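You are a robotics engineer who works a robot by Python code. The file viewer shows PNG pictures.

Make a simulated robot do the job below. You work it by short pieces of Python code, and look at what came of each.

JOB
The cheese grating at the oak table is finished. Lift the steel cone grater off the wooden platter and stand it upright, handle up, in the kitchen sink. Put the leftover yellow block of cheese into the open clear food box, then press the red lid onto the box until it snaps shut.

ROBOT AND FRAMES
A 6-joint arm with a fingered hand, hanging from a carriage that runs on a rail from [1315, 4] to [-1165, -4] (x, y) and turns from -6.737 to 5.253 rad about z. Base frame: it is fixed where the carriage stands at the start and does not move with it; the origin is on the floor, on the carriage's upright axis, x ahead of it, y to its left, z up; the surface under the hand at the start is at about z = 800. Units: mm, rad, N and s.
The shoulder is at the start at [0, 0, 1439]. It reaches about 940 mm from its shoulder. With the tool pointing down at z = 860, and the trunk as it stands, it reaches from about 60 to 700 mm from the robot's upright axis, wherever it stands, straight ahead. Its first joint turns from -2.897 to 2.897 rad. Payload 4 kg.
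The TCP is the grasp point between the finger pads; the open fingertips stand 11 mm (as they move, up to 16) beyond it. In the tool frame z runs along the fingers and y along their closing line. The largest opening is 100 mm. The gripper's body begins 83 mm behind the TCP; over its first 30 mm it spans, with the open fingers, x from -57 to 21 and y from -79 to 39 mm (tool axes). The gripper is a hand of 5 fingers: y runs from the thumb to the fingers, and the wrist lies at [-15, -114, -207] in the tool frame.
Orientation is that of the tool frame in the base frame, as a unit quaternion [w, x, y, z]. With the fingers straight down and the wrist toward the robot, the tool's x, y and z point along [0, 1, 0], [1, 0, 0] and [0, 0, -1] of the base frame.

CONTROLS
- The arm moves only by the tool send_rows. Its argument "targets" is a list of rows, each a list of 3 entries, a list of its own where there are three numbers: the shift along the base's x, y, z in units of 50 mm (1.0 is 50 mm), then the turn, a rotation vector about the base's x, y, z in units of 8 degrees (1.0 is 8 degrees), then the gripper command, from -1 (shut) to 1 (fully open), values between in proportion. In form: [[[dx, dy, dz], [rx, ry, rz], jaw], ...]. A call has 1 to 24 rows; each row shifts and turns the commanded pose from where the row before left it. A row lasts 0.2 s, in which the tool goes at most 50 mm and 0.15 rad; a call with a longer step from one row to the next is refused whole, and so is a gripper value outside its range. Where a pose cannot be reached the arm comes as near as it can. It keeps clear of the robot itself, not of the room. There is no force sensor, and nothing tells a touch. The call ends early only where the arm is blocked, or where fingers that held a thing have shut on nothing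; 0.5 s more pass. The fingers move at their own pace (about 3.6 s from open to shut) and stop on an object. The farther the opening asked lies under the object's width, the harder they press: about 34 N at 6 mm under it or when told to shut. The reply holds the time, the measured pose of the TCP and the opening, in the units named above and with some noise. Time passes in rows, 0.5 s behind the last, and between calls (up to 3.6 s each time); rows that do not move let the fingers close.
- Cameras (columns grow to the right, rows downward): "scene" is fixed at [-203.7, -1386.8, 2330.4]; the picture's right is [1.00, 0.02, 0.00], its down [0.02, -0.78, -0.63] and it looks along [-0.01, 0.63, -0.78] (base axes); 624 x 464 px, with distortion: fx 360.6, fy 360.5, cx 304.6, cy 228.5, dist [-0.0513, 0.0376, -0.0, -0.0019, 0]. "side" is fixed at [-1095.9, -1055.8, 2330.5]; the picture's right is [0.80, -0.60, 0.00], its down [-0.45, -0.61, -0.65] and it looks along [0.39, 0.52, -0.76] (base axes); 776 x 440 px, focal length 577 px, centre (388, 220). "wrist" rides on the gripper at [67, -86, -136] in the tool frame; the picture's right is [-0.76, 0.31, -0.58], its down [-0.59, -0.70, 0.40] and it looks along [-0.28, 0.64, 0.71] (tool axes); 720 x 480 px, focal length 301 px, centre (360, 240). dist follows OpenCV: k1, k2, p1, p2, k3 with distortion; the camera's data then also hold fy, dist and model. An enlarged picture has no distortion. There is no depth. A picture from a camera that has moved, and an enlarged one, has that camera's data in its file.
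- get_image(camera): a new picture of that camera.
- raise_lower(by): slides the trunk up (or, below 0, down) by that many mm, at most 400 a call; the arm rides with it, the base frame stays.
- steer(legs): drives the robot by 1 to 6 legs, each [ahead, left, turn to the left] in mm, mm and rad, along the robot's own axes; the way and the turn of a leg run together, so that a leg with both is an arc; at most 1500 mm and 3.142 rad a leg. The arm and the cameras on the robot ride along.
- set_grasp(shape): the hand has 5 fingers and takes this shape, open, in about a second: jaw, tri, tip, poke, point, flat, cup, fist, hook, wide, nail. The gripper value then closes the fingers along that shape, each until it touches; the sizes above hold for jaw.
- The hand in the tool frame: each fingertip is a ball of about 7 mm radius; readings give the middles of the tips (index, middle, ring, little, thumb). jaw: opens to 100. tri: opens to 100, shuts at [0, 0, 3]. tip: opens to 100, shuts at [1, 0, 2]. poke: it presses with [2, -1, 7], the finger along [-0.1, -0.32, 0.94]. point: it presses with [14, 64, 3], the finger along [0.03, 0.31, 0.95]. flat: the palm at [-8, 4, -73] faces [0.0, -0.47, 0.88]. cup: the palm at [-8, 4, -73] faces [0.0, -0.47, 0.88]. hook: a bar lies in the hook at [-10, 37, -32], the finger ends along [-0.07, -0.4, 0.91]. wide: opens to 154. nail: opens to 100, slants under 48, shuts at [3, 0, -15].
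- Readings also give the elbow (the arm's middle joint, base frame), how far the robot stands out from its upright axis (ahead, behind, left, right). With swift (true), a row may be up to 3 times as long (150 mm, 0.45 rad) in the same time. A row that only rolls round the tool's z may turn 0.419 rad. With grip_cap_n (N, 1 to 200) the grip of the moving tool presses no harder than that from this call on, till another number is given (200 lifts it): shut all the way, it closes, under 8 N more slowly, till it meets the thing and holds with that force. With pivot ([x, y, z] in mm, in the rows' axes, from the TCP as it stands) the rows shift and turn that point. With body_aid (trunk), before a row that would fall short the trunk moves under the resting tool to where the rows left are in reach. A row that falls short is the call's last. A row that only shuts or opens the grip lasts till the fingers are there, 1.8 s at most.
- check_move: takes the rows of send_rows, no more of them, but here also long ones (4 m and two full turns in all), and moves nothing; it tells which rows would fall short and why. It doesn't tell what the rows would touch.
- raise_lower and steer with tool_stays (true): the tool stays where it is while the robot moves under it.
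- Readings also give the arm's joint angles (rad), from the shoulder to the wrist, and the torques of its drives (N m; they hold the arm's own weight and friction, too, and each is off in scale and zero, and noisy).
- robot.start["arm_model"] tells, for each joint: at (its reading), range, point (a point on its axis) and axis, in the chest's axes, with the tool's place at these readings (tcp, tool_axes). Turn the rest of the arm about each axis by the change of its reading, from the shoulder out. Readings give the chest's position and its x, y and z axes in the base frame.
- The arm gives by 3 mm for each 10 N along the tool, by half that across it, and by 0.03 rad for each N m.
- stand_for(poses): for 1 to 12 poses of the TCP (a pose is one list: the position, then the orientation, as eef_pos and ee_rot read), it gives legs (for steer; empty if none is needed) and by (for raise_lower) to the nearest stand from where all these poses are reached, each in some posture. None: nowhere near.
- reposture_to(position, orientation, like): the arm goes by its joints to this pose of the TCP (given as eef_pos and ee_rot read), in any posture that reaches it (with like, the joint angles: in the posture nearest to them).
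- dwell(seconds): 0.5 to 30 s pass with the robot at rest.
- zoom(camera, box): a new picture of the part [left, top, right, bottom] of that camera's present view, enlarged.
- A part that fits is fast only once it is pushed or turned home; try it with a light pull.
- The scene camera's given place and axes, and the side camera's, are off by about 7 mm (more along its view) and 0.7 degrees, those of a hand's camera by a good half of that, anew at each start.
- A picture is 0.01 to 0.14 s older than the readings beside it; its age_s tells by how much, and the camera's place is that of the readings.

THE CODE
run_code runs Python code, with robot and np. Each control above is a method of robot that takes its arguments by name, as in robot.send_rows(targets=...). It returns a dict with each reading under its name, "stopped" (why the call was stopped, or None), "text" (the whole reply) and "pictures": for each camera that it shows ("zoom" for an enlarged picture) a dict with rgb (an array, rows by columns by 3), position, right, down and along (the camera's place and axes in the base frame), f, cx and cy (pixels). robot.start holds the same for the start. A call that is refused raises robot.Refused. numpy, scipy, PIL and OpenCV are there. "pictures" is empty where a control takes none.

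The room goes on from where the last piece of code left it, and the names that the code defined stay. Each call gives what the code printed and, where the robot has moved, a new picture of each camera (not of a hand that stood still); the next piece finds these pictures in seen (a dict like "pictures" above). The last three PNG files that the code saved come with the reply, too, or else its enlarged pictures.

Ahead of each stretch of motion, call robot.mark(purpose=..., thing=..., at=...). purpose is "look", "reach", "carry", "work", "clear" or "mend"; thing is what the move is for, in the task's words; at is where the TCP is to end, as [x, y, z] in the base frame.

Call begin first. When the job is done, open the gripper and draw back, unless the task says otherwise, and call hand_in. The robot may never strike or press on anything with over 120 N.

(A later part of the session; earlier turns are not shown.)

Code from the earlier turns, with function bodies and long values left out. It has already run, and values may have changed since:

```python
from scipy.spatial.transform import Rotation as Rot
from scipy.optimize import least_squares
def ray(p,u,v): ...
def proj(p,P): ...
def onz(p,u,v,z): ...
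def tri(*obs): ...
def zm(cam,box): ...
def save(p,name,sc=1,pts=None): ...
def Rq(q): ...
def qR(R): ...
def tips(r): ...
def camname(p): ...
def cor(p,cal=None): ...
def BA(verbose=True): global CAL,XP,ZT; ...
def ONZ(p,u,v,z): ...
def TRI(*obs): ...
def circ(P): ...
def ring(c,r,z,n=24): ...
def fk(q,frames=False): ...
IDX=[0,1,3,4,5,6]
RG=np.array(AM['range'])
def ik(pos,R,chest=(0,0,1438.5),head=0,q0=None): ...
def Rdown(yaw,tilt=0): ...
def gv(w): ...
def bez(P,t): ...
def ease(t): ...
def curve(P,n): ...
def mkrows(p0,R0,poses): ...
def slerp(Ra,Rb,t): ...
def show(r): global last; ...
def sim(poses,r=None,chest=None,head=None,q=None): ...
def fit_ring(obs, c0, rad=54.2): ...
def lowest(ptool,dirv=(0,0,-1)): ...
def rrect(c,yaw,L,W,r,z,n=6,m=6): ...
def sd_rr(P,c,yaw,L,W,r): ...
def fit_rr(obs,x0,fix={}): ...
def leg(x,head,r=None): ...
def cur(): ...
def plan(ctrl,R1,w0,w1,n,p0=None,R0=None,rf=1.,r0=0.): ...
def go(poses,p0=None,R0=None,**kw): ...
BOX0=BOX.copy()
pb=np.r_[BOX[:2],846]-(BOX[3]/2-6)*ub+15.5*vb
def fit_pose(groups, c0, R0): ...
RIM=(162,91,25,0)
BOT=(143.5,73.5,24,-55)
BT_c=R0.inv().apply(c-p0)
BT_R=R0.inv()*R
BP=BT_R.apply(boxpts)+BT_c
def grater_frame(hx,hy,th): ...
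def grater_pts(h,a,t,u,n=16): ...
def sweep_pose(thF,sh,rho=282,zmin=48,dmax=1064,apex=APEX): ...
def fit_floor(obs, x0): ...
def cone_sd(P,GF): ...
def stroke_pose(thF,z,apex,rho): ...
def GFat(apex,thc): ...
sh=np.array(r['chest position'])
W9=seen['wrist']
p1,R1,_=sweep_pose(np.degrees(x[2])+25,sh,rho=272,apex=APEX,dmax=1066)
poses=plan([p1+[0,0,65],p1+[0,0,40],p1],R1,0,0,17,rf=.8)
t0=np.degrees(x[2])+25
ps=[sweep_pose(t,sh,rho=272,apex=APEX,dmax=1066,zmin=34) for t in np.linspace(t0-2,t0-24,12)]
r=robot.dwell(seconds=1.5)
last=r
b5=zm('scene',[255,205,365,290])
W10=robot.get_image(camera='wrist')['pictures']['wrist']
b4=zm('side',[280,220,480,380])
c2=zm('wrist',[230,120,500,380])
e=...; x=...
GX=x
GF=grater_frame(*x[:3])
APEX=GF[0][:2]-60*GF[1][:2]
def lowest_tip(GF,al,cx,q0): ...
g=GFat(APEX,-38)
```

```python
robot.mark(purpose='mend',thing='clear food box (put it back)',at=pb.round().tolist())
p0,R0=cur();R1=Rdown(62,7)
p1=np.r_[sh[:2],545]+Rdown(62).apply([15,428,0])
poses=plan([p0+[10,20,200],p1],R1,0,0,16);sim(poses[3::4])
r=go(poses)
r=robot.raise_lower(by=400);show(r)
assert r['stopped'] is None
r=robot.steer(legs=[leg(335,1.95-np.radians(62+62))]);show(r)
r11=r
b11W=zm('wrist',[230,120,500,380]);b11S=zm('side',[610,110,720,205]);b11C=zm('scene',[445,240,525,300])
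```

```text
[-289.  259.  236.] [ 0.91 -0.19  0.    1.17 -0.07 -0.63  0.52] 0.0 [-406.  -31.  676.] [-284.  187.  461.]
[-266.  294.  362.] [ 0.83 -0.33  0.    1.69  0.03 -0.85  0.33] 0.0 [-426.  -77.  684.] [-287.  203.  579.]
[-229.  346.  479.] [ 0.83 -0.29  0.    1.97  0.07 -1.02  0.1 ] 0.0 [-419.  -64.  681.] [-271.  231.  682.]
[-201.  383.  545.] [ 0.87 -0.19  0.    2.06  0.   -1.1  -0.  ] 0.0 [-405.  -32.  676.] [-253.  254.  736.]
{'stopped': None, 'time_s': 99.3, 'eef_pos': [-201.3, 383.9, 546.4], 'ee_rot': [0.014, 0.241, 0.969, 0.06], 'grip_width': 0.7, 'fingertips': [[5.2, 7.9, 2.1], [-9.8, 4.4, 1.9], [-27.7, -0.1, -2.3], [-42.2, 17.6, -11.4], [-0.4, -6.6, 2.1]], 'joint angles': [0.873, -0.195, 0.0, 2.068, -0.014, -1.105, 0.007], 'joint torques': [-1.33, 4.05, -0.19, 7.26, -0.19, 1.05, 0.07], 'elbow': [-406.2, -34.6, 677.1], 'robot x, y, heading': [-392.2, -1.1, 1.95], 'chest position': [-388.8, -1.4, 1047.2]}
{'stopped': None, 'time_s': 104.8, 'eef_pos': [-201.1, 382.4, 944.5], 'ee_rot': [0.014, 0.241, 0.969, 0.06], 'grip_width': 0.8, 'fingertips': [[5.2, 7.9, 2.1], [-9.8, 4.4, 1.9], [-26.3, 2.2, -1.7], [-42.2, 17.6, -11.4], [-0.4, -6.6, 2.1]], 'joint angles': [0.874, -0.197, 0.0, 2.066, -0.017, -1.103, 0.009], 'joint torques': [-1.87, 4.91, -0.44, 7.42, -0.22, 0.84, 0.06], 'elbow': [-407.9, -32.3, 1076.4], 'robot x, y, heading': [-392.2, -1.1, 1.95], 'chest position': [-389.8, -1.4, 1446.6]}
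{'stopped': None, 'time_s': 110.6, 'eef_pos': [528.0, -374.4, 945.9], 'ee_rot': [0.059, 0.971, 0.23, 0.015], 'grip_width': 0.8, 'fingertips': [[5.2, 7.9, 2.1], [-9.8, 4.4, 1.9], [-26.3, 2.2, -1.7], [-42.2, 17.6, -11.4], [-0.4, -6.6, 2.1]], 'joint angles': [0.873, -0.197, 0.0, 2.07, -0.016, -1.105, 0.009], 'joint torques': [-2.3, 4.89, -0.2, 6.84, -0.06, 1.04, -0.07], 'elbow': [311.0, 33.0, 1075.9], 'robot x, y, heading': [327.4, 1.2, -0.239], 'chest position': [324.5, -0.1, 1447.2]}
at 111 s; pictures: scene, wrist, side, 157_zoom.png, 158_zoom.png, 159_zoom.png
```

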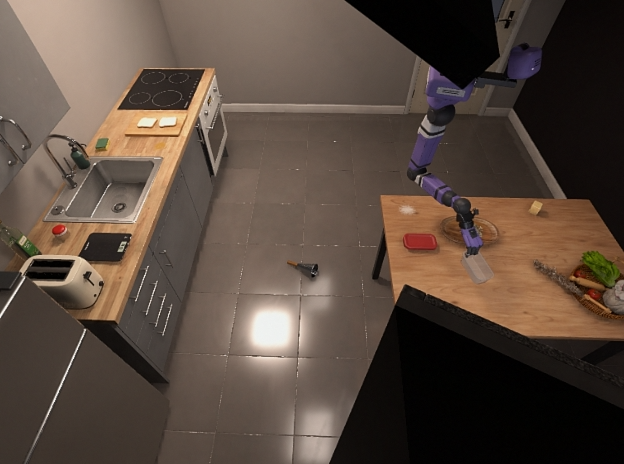

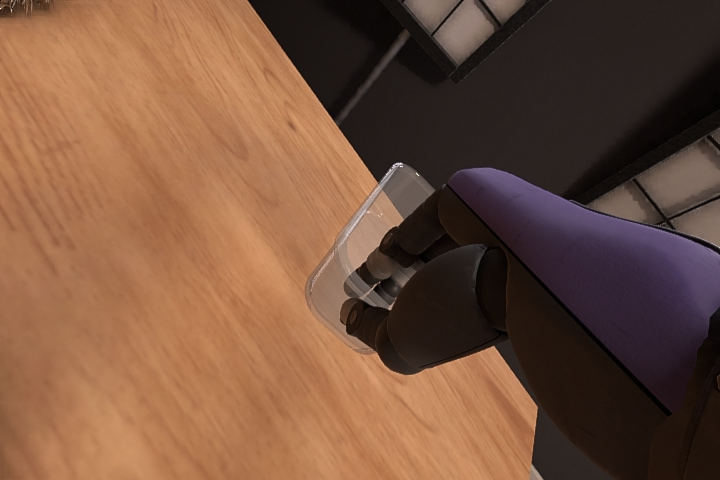

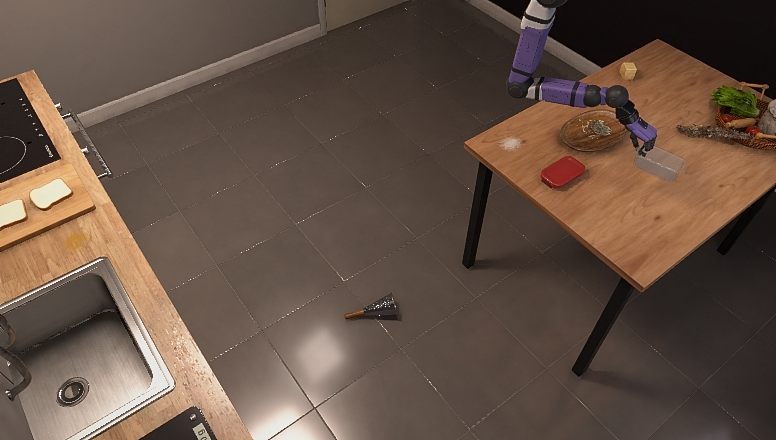

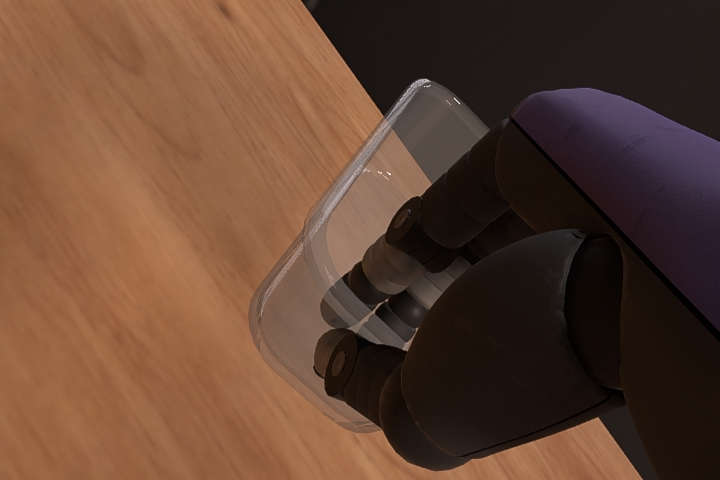

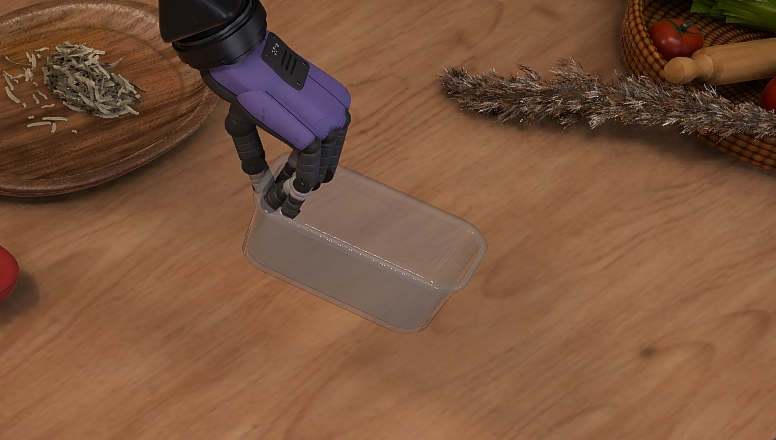

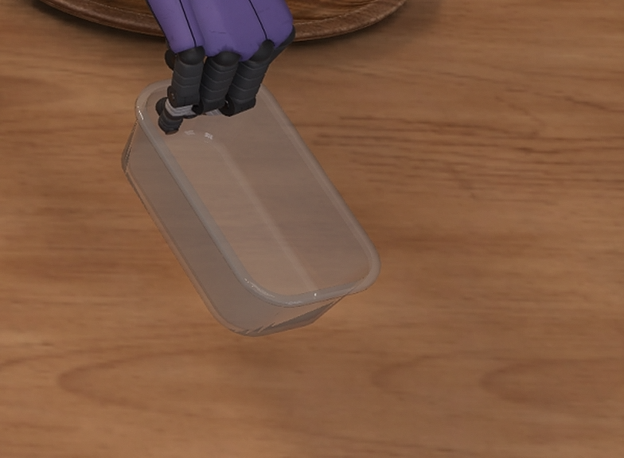

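```python
p0,R0=cur()
c,R,e=fit_pose([(b11S,[(262,208),(320,238),(400,276),(440,290),(465,285),(487,245),(470,222),(400,191),(345,167)],RIM),
(b11C,[(160,82),(136,104),(143,130),(190,209),(240,286),(280,304),(330,300),(368,286),(379,262),(360,225),(310,155),(268,95)],RIM),
(b11S,[(243,245),(260,268),(330,301),(395,330),(418,332)],BOT),(b11C,[(122,160),(135,190),(215,316),(250,335),(305,325)],BOT),
(b11W,[(249,308),(260,355),(305,398),(358,432),(270,270)],BOT),(b11W,[(303,238),(315,292),(345,325),(470,108),(420,79)],RIM)],R0.apply(BT_c)+p0,R0*BT_R)
print(c,R.as_euler('ZYX',degrees=True),e)
BT_c=R0.inv().apply(c-p0);BT_R=R0.inv()*R
R1=Rot.from_euler('z',BOX0[2],degrees=True)*BT_R.inv();p1=np.r_[BOX0[:2],859]-R1.apply(BT_c);print(p1)
assert 840<p1[2]<855
r=go(plan([p1+[0,0,50],p1],R1,0,0,10,rf=.7))
robot.mark(purpose='clear',thing='clear food box',at=(p1+[0,0,70]).round().tolist())
r=robot.send_rows(targets=[[[0,0,0],[0,0,0],gv(24)]]);show(r)
p0,R0=cur()
r=go(plan([p0+[0,0,45],p0+[-8,15,70]],R0,24,36,6))
a=zm('side',[610,120,710,205])
```

```text
[ 541.207 -449.759  957.288] [-74.099   0.585  -1.354] 2.2
[ 547.206 -395.829  847.027]
{'stopped': None, 'time_s': 113.1, 'eef_pos': [547.8, -395.5, 846.4], 'ee_rot': [0.061, 0.956, 0.284, 0.029], 'grip_width': 0.2, 'fingertips': [[5.2, 7.9, 2.1], [-10.9, 4.0, 2.5], [-27.4, 1.7, -0.6], [-42.2, 17.6, -11.4], [-0.4, -6.6, 2.1]], 'joint angles': [0.967, -0.126, 0.0, 1.695, -0.237, -0.789, 0.03], 'joint torques': [-2.43, 6.57, -0.4, 7.43, -0.07, 1.09, -0.04], 'elbow': [321.1, 8.9, 1072.9], 'robot x, y, heading': [327.5, 1.2, -0.239], 'chest position': [324.6, -0.1, 1447.2]}
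{'stopped': None, 'time_s': 114.4, 'eef_pos': [548.0, -395.6, 846.8], 'ee_rot': [0.062, 0.956, 0.284, 0.029], 'grip_width': 24.3, 'fingertips': [[5.7, 19.0, 3.6], [-10.8, 18.6, 4.4], [-26.6, 19.0, 0.1], [-42.3, 22.7, -11.5], [0.3, -20.4, 2.1]], 'joint angles': [0.965, -0.126, 0.0, 1.696, -0.237, -0.789, 0.03], 'joint torques': [-2.32, 5.77, -0.29, 7.02, -0.1, 0.84, 0.0], 'elbow': [321.1, 8.9, 1072.9], 'robot x, y, heading': [327.5, 1.2, -0.239], 'chest position': [324.6, -0.1, 1447.2]}
{'stopped': None, 'time_s': 116.1, 'eef_pos': [540.6, -380.5, 917.9], 'ee_rot': [0.062, 0.956, 0.284, 0.029], 'grip_width': 33.6, 'fingertips': [[6.1, 24.8, 4.0], [-10.6, 25.4, 3.9], [-27.9, 24.7, 0.1], [-41.5, 26.4, -11.8], [-0.7, -25.5, 2.5]], 'joint angles': [0.998, -0.169, 0.0, 1.955, -0.351, -0.993, 0.134], 'joint torques': [-1.6, 5.06, -0.2, 6.56, -0.06, 0.78, 0.01], 'elbow': [321.1, 26.1, 1077.5], 'robot x, y, heading': [327.5, 1.2, -0.239], 'chest position': [324.6, -0.2, 1447.2]}
at 116 s; pictures: scene, wrist, side, 164_zoom.png
```

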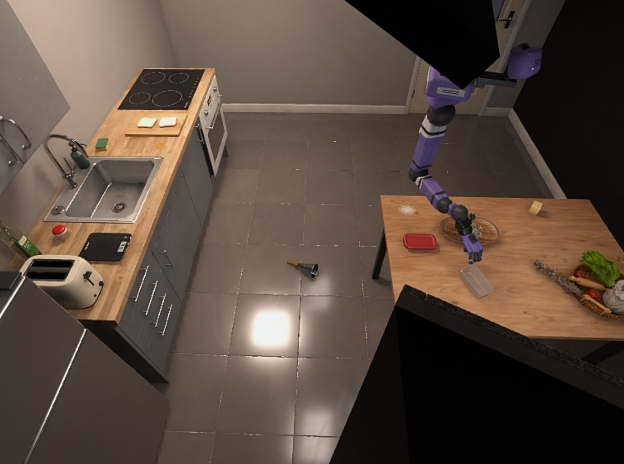

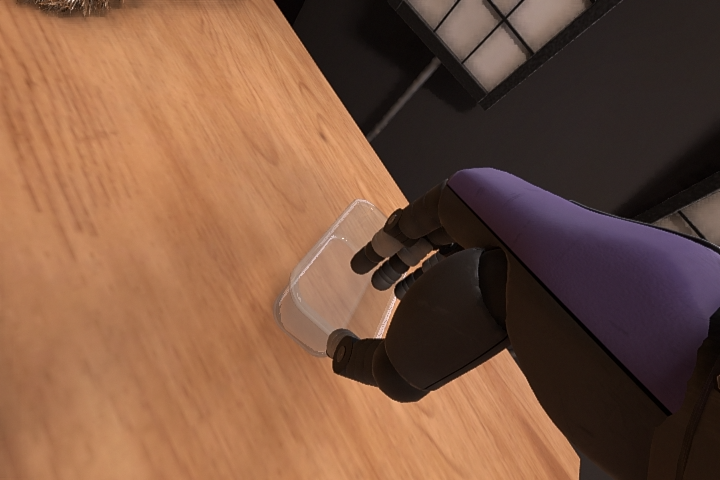

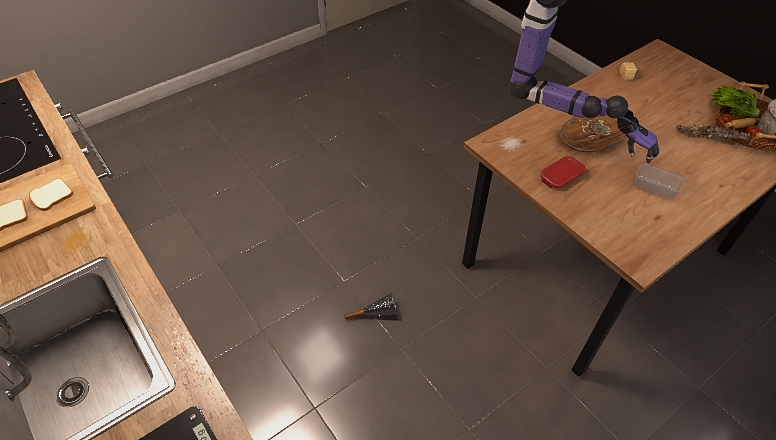

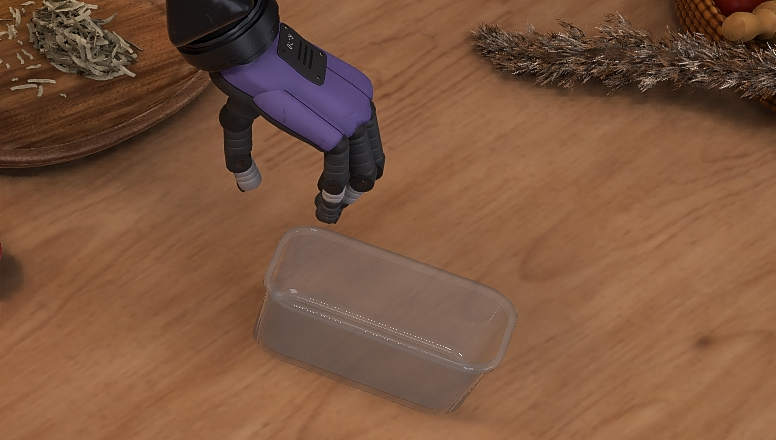

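```python
W12=robot.get_image(camera='wrist')['pictures']['wrist'];b12W=zm('wrist',[230,170,450,380]);b12S=a
TIP=np.array([-8,57,3.])
def ins_pose(d,hz,al,GF):
    h,a,t,u=GF;ah=np.r_[a[:2],0]/np.linalg.norm(a[:2]);top=h+235*a+53*u
    R=Rdown(np.degrees(np.arctan2(a[1],a[0])),-al);P=top-d*ah;P[2]=hz
    return P-R.apply(TIP),R
robot.mark(purpose='mend',thing='steel cone grater (pick it up from the floor)',at=ins_pose(27,80,46,GF)[0].round().tolist())
r=robot.steer(legs=[leg(-215,2.0)]);show(r)
assert r['stopped'] is None and r['eef_pos'][0]<60 and r['eef_pos'][1]>280
r=robot.raise_lower(by=max(-400,r['trunk travel left (down, up)'][0]));show(r);print(r['trunk travel left (down, up)'])
p1,R1=ins_pose(-38,105,46,GF)
poses=plan([p1+[50,40,140],p1],R1,36,100,22,rf=.95)
sim(poses)
rows=mkrows(*cur(),poses);print(max(np.linalg.norm(x[1]) for x in rows));print(robot.check_move(targets=rows)['text'])
```

```text
{'stopped': None, 'time_s': 121.8, 'eef_pos': [-42.4, 397.1, 917.7], 'ee_rot': [0.002, 0.182, 0.981, 0.07], 'grip_width': 33.7, 'fingertips': [[6.1, 24.8, 4.0], [-10.6, 25.4, 3.9], [-27.9, 24.7, 0.1], [-42.2, 28.3, -11.7], [-0.7, -25.5, 2.5]], 'joint angles': [1.0, -0.169, 0.0, 1.953, -0.353, -0.993, 0.134], 'joint torques': [-1.74, 5.21, -0.33, 6.67, -0.04, 0.9, 0.07], 'elbow': [-240.2, -21.5, 1075.8], 'robot x, y, heading': [-224.4, -1.1, 1.949], 'chest position': [-225.5, -0.5, 1446.8]}
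{'stopped': None, 'time_s': 127.0, 'eef_pos': [-41.9, 396.8, 518.5], 'ee_rot': [0.002, 0.182, 0.981, 0.07], 'grip_width': 33.7, 'fingertips': [[6.1, 24.8, 4.0], [-10.6, 25.4, 3.9], [-27.9, 24.7, 0.1], [-42.2, 28.3, -11.7], [-0.7, -25.5, 2.5]], 'joint angles': [1.0, -0.169, 0.0, 1.955, -0.354, -0.993, 0.134], 'joint torques': [-1.75, 4.86, -0.21, 6.98, -0.05, 0.83, 0.01], 'elbow': [-240.8, -21.2, 675.9], 'robot x, y, heading': [-224.5, -1.1, 1.949], 'chest position': [-224.6, -0.2, 1046.8]}
[0.0, 600.0]
[-45. 389. 512.] [ 0.99 -0.19  0.    1.96 -0.32 -0.99  0.14] 0.0 [-244.  -28.  675.] [-78. 253. 703.]
[-49. 379. 503.] [ 0.97 -0.22  0.    1.96 -0.27 -0.99  0.15] 0.0 [-249.  -36.  676.] [-83. 247. 697.]
[-55. 367. 493.] [ 0.95 -0.25  0.    1.96 -0.21 -0.99  0.17] 0.0 [-254.  -45.  678.] [-89. 239. 689.]
[-61. 353. 480.] [ 0.93 -0.28  0.    1.96 -0.14 -0.99  0.19] 0.0 [-259.  -56.  680.] [-95. 230. 679.]
[-68. 336. 465.] [ 0.91 -0.31  0.    1.95 -0.08 -0.99  0.23] 0.0 [-264.  -67.  682.] [-102.  220.  669.]
[-76. 319. 449.] [ 0.89 -0.34  0.    1.94 -0.02 -0.99  0.28] 0.0 [-268.  -78.  685.] [-108.  209.  656.]
[-85. 300. 431.] [ 0.88 -0.37  0.    1.92  0.02 -0.98  0.35] 0.0 [-273.  -88.  687.] [-115.  198.  643.]
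[-94. 281. 412.] [ 0.87 -0.4   0.    1.89  0.05 -0.98  0.42] 0.0 [-277.  -98.  690.] [-120.  186.  628.]
[-104.  261.  392.] [ 0.87 -0.43  0.    1.86  0.06 -0.97  0.51] 0.0 [-281. -105.  693.] [-125.  174.  612.]
[-113.  240.  372.] [ 0.89 -0.45  0.    1.82  0.06 -0.96  0.61] 0.0 [-286. -111.  696.] [-130.  161.  594.]
[-123.  220.  350.] [ 0.92 -0.46  0.    1.77  0.03 -0.95  0.7 ] 0.0 [-292. -114.  698.] [-133.  148.  575.]
[-133.  201.  328.] [ 0.96 -0.47  0.    1.71  0.   -0.94  0.79] 0.0 [-299. -113.  699.] [-136.  135.  556.]
[-143.  182.  306.] [ 1.01 -0.47  0.    1.64 -0.04 -0.92  0.87] 0.0 [-306. -110.  700.] [-138.  122.  535.]
[-153.  165.  284.] [ 1.08 -0.47  0.    1.56 -0.08 -0.9   0.93] 0.0 [-312. -103.  699.] [-140.  109.  514.]
[-162.  149.  262.] [ 1.16 -0.46  0.    1.47 -0.11 -0.88  0.97] 0.0 [-316.  -93.  697.] [-141.   97.  493.]
[-171.  134.  241.] [ 1.24 -0.44  0.    1.38 -0.14 -0.86  1.  ] 0.0 [-317.  -80.  695.] [-141.   86.  471.]
[-180.  122.  221.] [ 1.32 -0.41  0.    1.27 -0.16 -0.83  1.01] 0.0 [-315.  -67.  691.] [-142.   76.  450.]
[-187.  111.  202.] [ 1.39 -0.37  0.    1.16 -0.16 -0.8   1.01] 0.0 [-309.  -53.  687.] [-142.   66.  430.]
[-194.  103.  185.] [ 1.45 -0.33  0.    1.04 -0.17 -0.77  1.01] 0.0 [-299.  -41.  684.] [-143.   59.  412.]
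[-200.   96.  170.] [ 1.5  -0.29  0.    0.93 -0.16 -0.73  1.  ] 0.0 [-287.  -30.  680.] [-144.   53.  396.]
[-204.   92.  157.] [ 1.51 -0.25  0.    0.83 -0.15 -0.67  0.97] 0.0 [-276.  -24.  678.] [-148.   48.  383.]
[-208.   89.  148.] [ 1.52 -0.22  0.    0.74 -0.15 -0.62  0.95] 0.0 [-265.  -19.  676.] [-152.   46.  374.]
0.8315555002192958
every row is in reach
fingertips at the last pose, as now bent (base frame): [[-192.0, 88.0, 126.0], [-199.0, 73.0, 126.0], [-204.0, 57.0, 129.0], [-200.0, 39.0, 135.0], [-226.0, 98.0, 164.0]]
at 127 s; pictures: scene, wrist, side, 167_zoom.png
```

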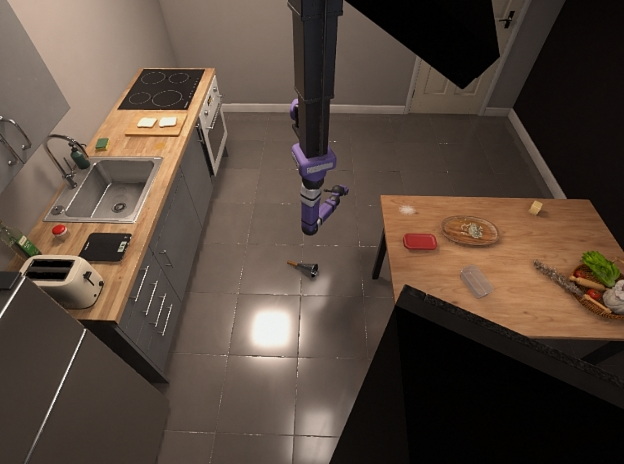

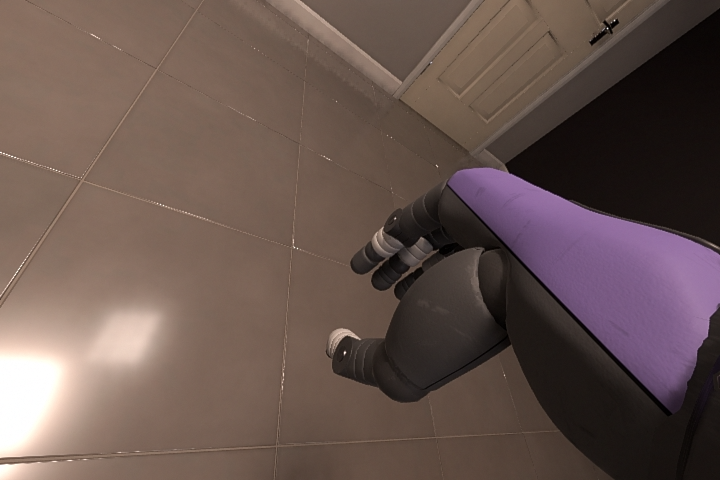

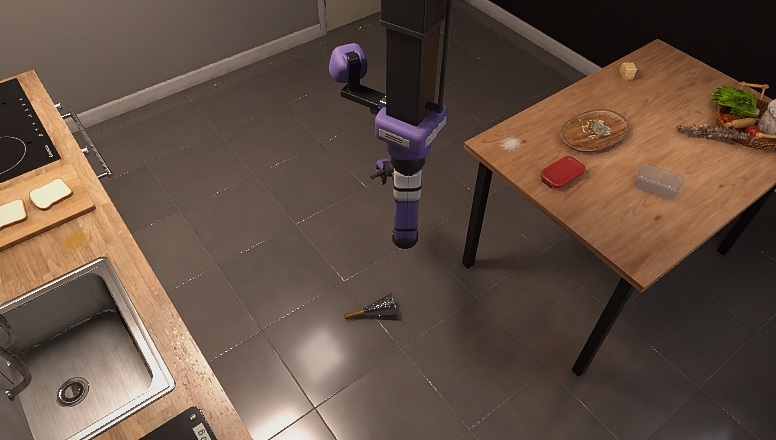

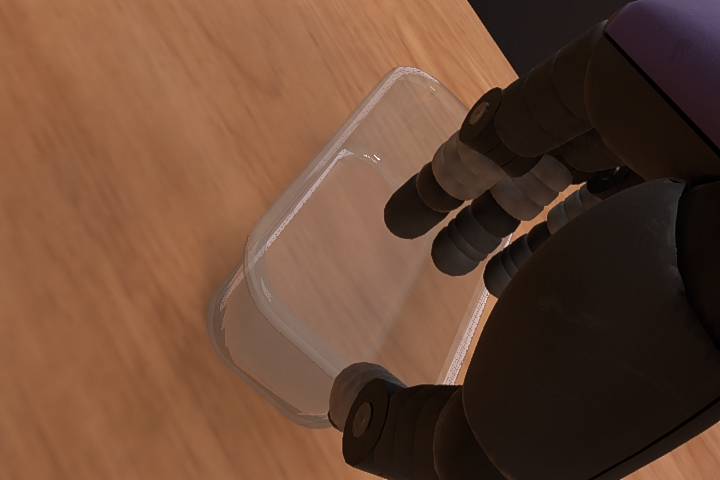

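```python
r=go(poses);r13=r
W13=robot.get_image(camera='wrist')['pictures']['wrist']
m13S=zm('side',[330,260,450,350]);m13C=zm('scene',[275,235,355,295])
pts=np.r_[grater_pts(*GF),tips(r)]
save(cor(W13),'a.png',2,pts);save(cor(m13S),'b.png',1,pts);save(cor(m13C),'c.png',1,pts)
```

```text
{'stopped': None, 'time_s': 131.8, 'eef_pos': [-208.9, 88.7, 146.8], 'ee_rot': [-0.332, 0.778, 0.491, -0.209], 'grip_width': 100.2, 'fingertips': [[6.1, 55.9, 0.0], [-10.9, 57.5, 3.7], [-27.6, 57.5, 0.0], [-43.7, 53.9, -21.0], [0.1, -58.3, 3.0]], 'joint angles': [1.531, -0.211, 0.0, 0.724, -0.15, -0.609, 0.949], 'joint torques': [-2.34, -2.46, -0.01, 1.34, -0.29, -0.23, 0.04], 'elbow': [-260.7, -16.6, 675.9], 'robot x, y, heading': [-224.5, -1.1, 1.949], 'chest position': [-224.5, -0.2, 1047.1]}
at 132 s; pictures: scene, wrist, side, a.png, b.png, c.png
```

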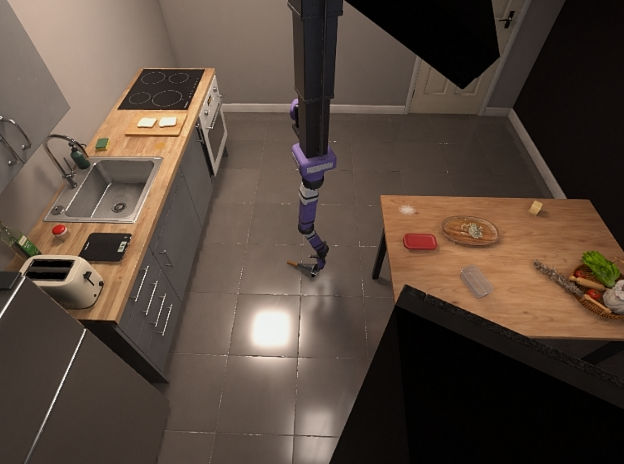

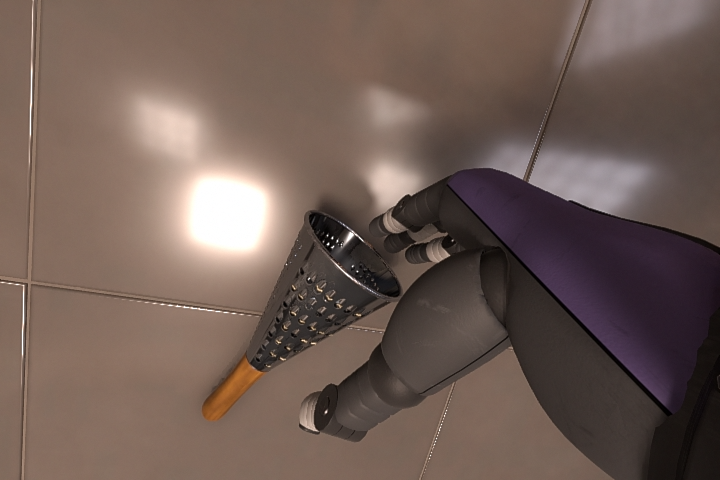

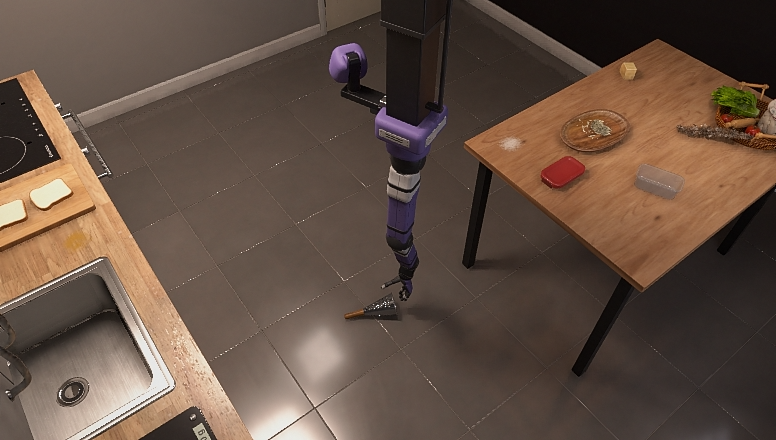

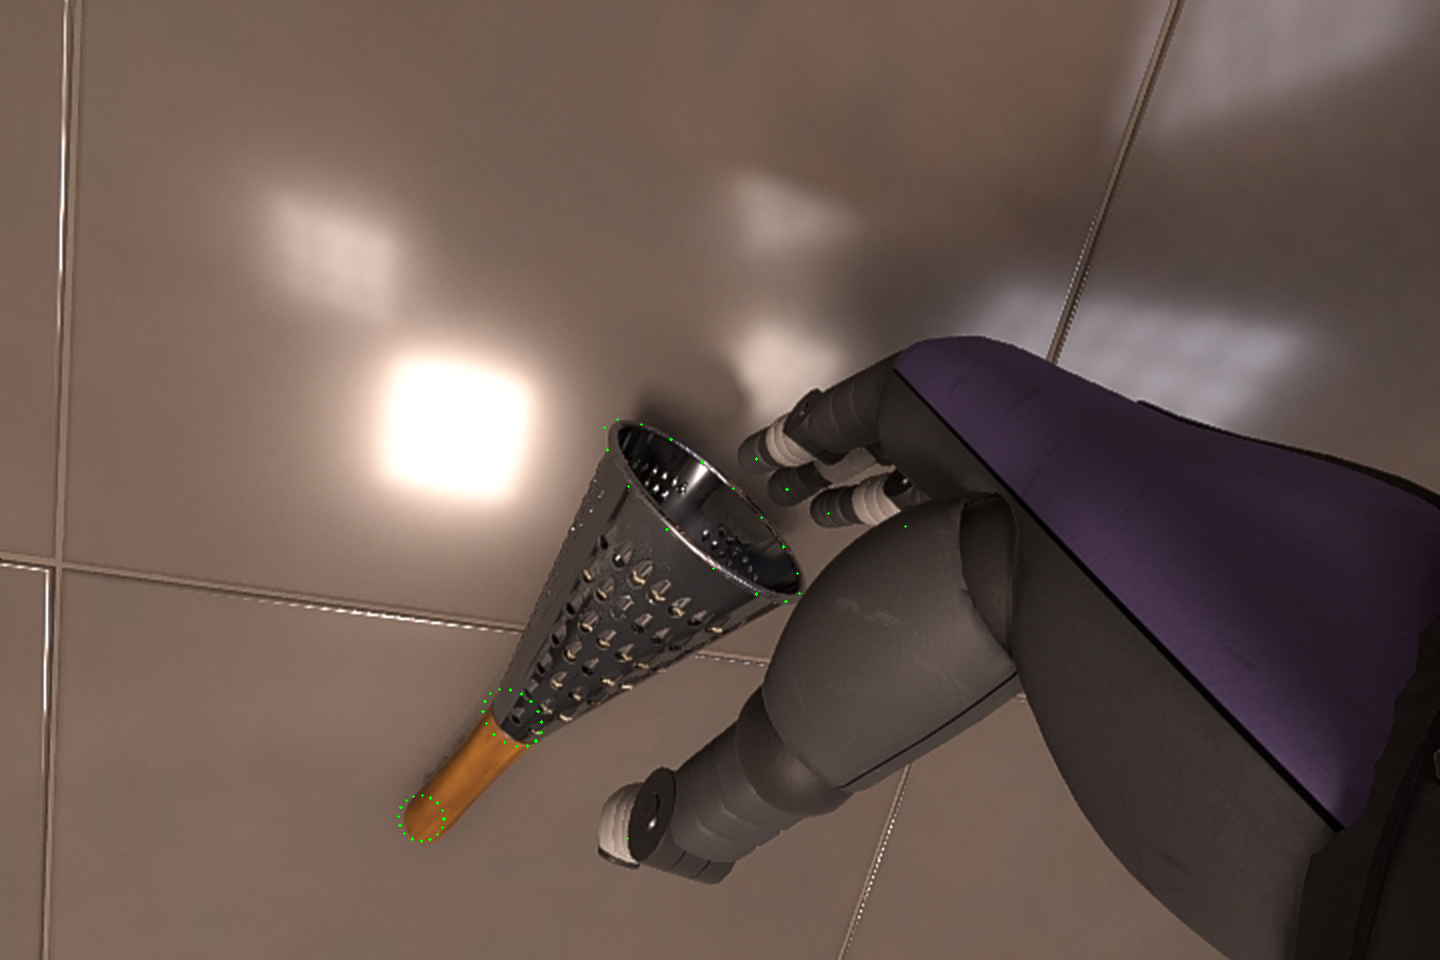

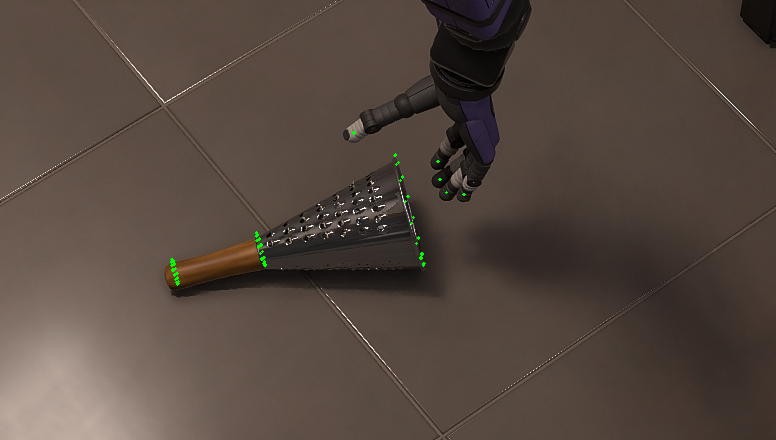

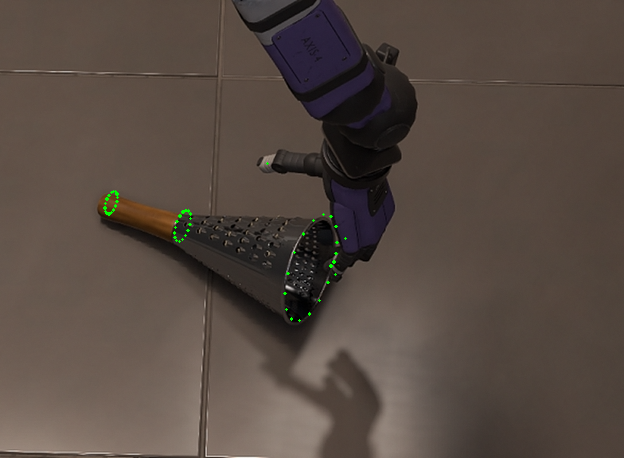

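```python
o13=[(W13,'rim',u/2,v/2) for u,v in [(609,430),(628,420),(680,443),(740,489),(795,556),(803,586),(785,600),(740,582),(690,546),(630,476)]]+[(W13,'end',212,409)]
x,e=fit_floor(o13+[(W10,'end',259,426),(W10,'collar',354,419)],GX[:3]);print(x,np.degrees(x[2]),e)
GX=x;GF=grater_frame(*x[:3]);print(GF[0]+235*GF[1]+53*GF[3])
def mk(lst): return [ins_pose(d,hz,al,GF)+(1,) for d,hz,al in lst]
poses=mk([(-34,98,46),(-28,90,46),(-21,85,45),(-13,83,45),(-5,82,44),(3,82,44),(10,81,44),(17,81,44),(22,81,44),(26,81,44)])
sim(poses);print(robot.check_move(targets=mkrows(*cur(),poses))['text'])
ft=np.array(last['fingertips'])
for p,R,_ in poses[4:]: print(cone_sd(R.apply(ft)+p,GF).round(),((R.apply(ft)+p-GF[0])@GF[1]).round())
```

```text
[-410.833  176.844   -0.453   -1.005] -25.93157648705045 2.0
[-211.272   79.806  104.772]
[-211.   89.  141.] [ 1.51 -0.19  0.    0.66 -0.14 -0.56  0.96] 0.0 [-254.  -14.  675.] [-155.   45.  367.]
[-216.   91.  133.] [ 1.45 -0.14  0.    0.55 -0.14 -0.49  1.01] 0.0 [-238.   -7.  674.] [-160.   47.  359.]
[-223.   95.  127.] [ 1.31 -0.11  0.    0.47 -0.14 -0.42  1.14] 0.0 [-228.   -3.  674.] [-171.   52.  354.]
[-230.   98.  125.] [ 1.22 -0.1   0.    0.43 -0.14 -0.38  1.23] 0.0 [-223.    1.  674.] [-178.   56.  352.]
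[-238.  102.  124.] [ 1.04 -0.1   0.    0.42 -0.13 -0.35  1.41] 0.0 [-223.    1.  674.] [-189.   61.  352.]
[-245.  105.  124.] [ 0.92 -0.1   0.    0.42 -0.13 -0.33  1.52] 0.0 [-224.    1.  674.] [-197.   65.  352.]
[-252.  108.  123.] [ 0.82 -0.08  0.    0.39 -0.13 -0.3   1.62] 0.0 [-221.    7.  674.] [-203.   68.  351.]
[-258.  111.  123.] [ 0.72 -0.08  0.    0.38 -0.13 -0.29  1.71] 0.0 [-221.    8.  674.] [-209.   71.  351.]
[-263.  114.  123.] [ 0.66 -0.07  0.    0.38 -0.13 -0.28  1.78] 0.0 [-222.   10.  674.] [-214.   73.  351.]
[-266.  115.  123.] [ 0.6  -0.07  0.    0.37 -0.12 -0.28  1.84] 0.0 [-222.   12.  674.] [-217.   75.  351.]
every row is in reach
fingertips at the last pose, as now bent (base frame): [[-226.0, 103.0, 84.0], [-235.0, 89.0, 81.0], [-240.0, 72.0, 84.0], [-237.0, 53.0, 102.0], [-304.0, 135.0, 161.0]]
[ 3.  1.  4. 19. 87.] [238. 236. 239. 254. 168.]
[-15. -21. -14.  12.  91.] [230. 228. 231. 246. 161.]
[-13. -19. -12.   7.  93.] [223. 221. 224. 239. 154.]
[-10. -16.  -9.   9.  96.] [216. 214. 217. 232. 147.]
[ -8. -14.  -7.  11.  98.] [211. 209. 212. 227. 142.]
[ -6. -12.  -6.  12. 100.] [207. 205. 208. 223. 138.]
at 132 s; pictures: scene, wrist, side
```

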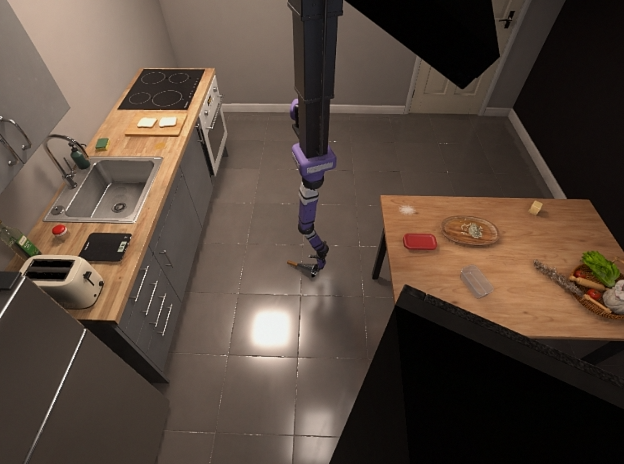

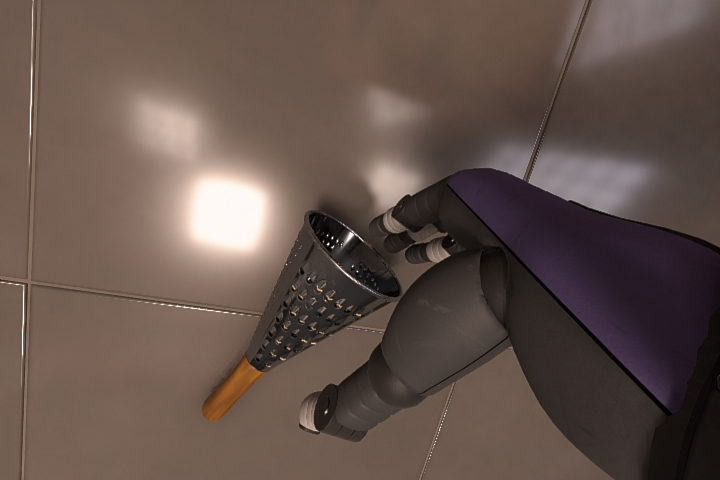

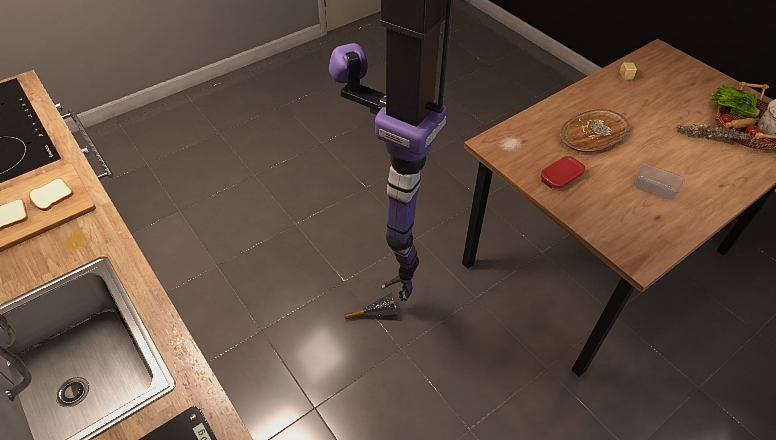

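```python
poses=poses[:-2]+mk([(23,80.5,44)])
r=go(poses);r14=r
W14=robot.get_image(camera='wrist')['pictures']['wrist']
m14S=zm('side',[330,260,450,350]);m14C=zm('scene',[275,235,355,295])
pts=np.r_[grater_pts(*GF),tips(r)]
save(cor(W14),'a.png',2,pts);save(cor(m14S),'b.png',1,pts);save(cor(m14C),'c.png',1,pts)
```

```text
{'stopped': None, 'time_s': 134.0, 'eef_pos': [-263.1, 113.3, 122.5], 'ee_rot': [-0.316, 0.787, 0.491, -0.2], 'grip_width': 100.2, 'fingertips': [[6.5, 54.5, 0.0], [-10.9, 57.5, 3.7], [-28.6, 57.6, -0.2], [-43.7, 53.9, -21.0], [0.1, -58.3, 3.0]], 'joint angles': [0.651, -0.058, 0.0, 0.354, -0.122, -0.276, 1.791], 'joint torques': [-2.12, 0.0, -0.23, -0.37, -0.46, -0.01, -0.02], 'elbow': [-220.7, 17.2, 675.2], 'robot x, y, heading': [-224.5, -1.1, 1.949], 'chest position': [-224.6, -0.2, 1047.1]}
at 134 s; pictures: scene, wrist, side, a.png, b.png, c.png
```

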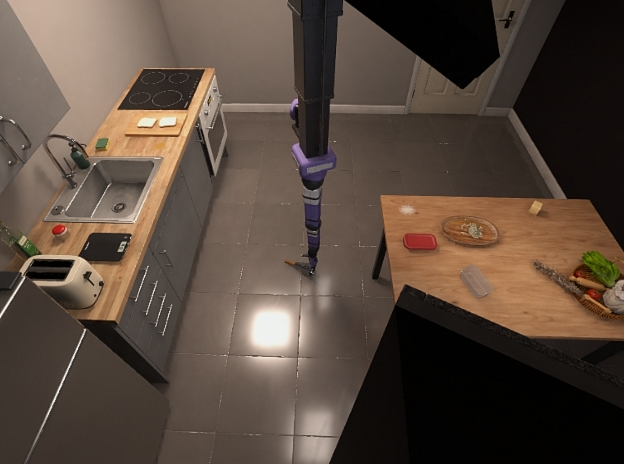

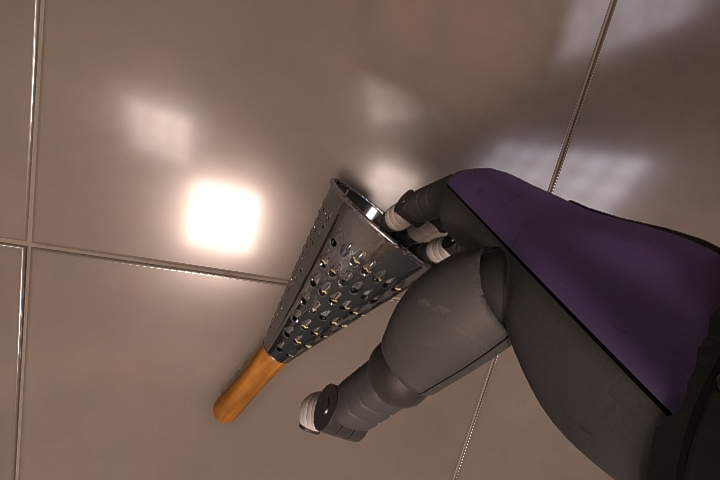

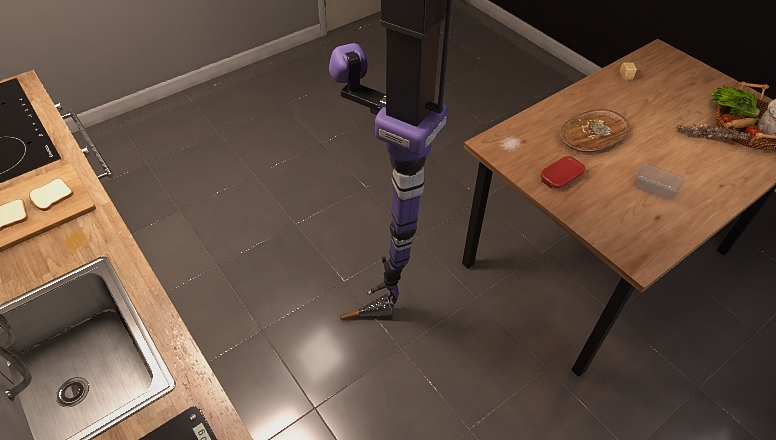

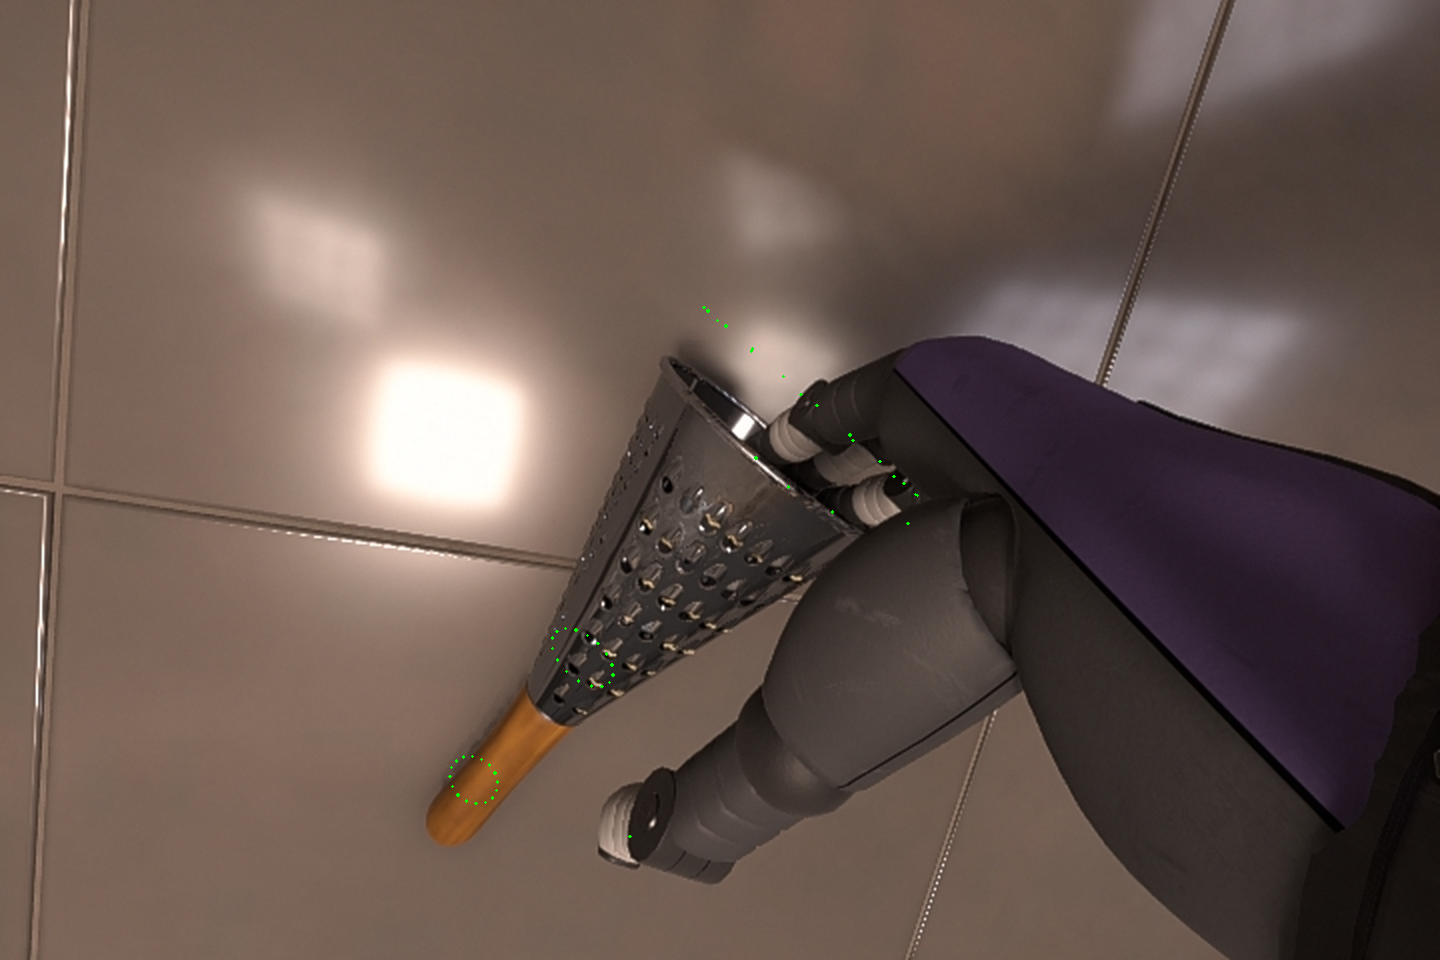

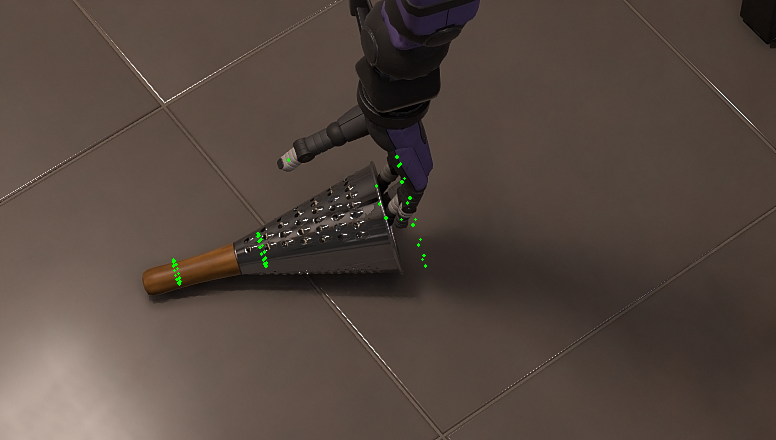

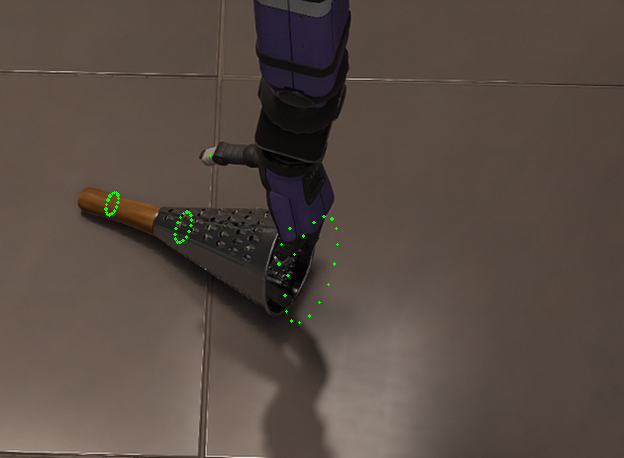

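```python
o14=[(W14,'rim',u/2,v/2) for u,v in [(662,362),(672,356),(720,387),(765,423),(675,390),(720,433),(790,492),(850,534)]]+[(W14,'end',225,410),(m14S,'end',148,283),(m14S,'collar',238,259),(m14C,'end',85,199),(m14C,'collar',160,221)]
x,e=fit_floor(o14,[-440,190,-.45]);print(x,np.degrees(x[2]),e)
GX=x;GF=grater_frame(*x[:3]);T=tips(last)
print('s',(T-GF[0])@GF[1],'lat',(T-GF[0])@GF[2],'up',(T-GF[0])@GF[3])
a=zm('side',[370,275,420,325]);b=zm('wrist',[310,160,460,300])
```

```text
[-433.157  183.023   -0.432   -0.834] -24.747249373271096 1.3
s [232.535 230.941 233.799 248.174 163.877] lat [ 13.355  -4.053 -21.797 -37.067   9.087] up [ 33.02   28.564  30.914  46.229 122.696]
at 134 s; pictures: 184_zoom.png, 185_zoom.png
```

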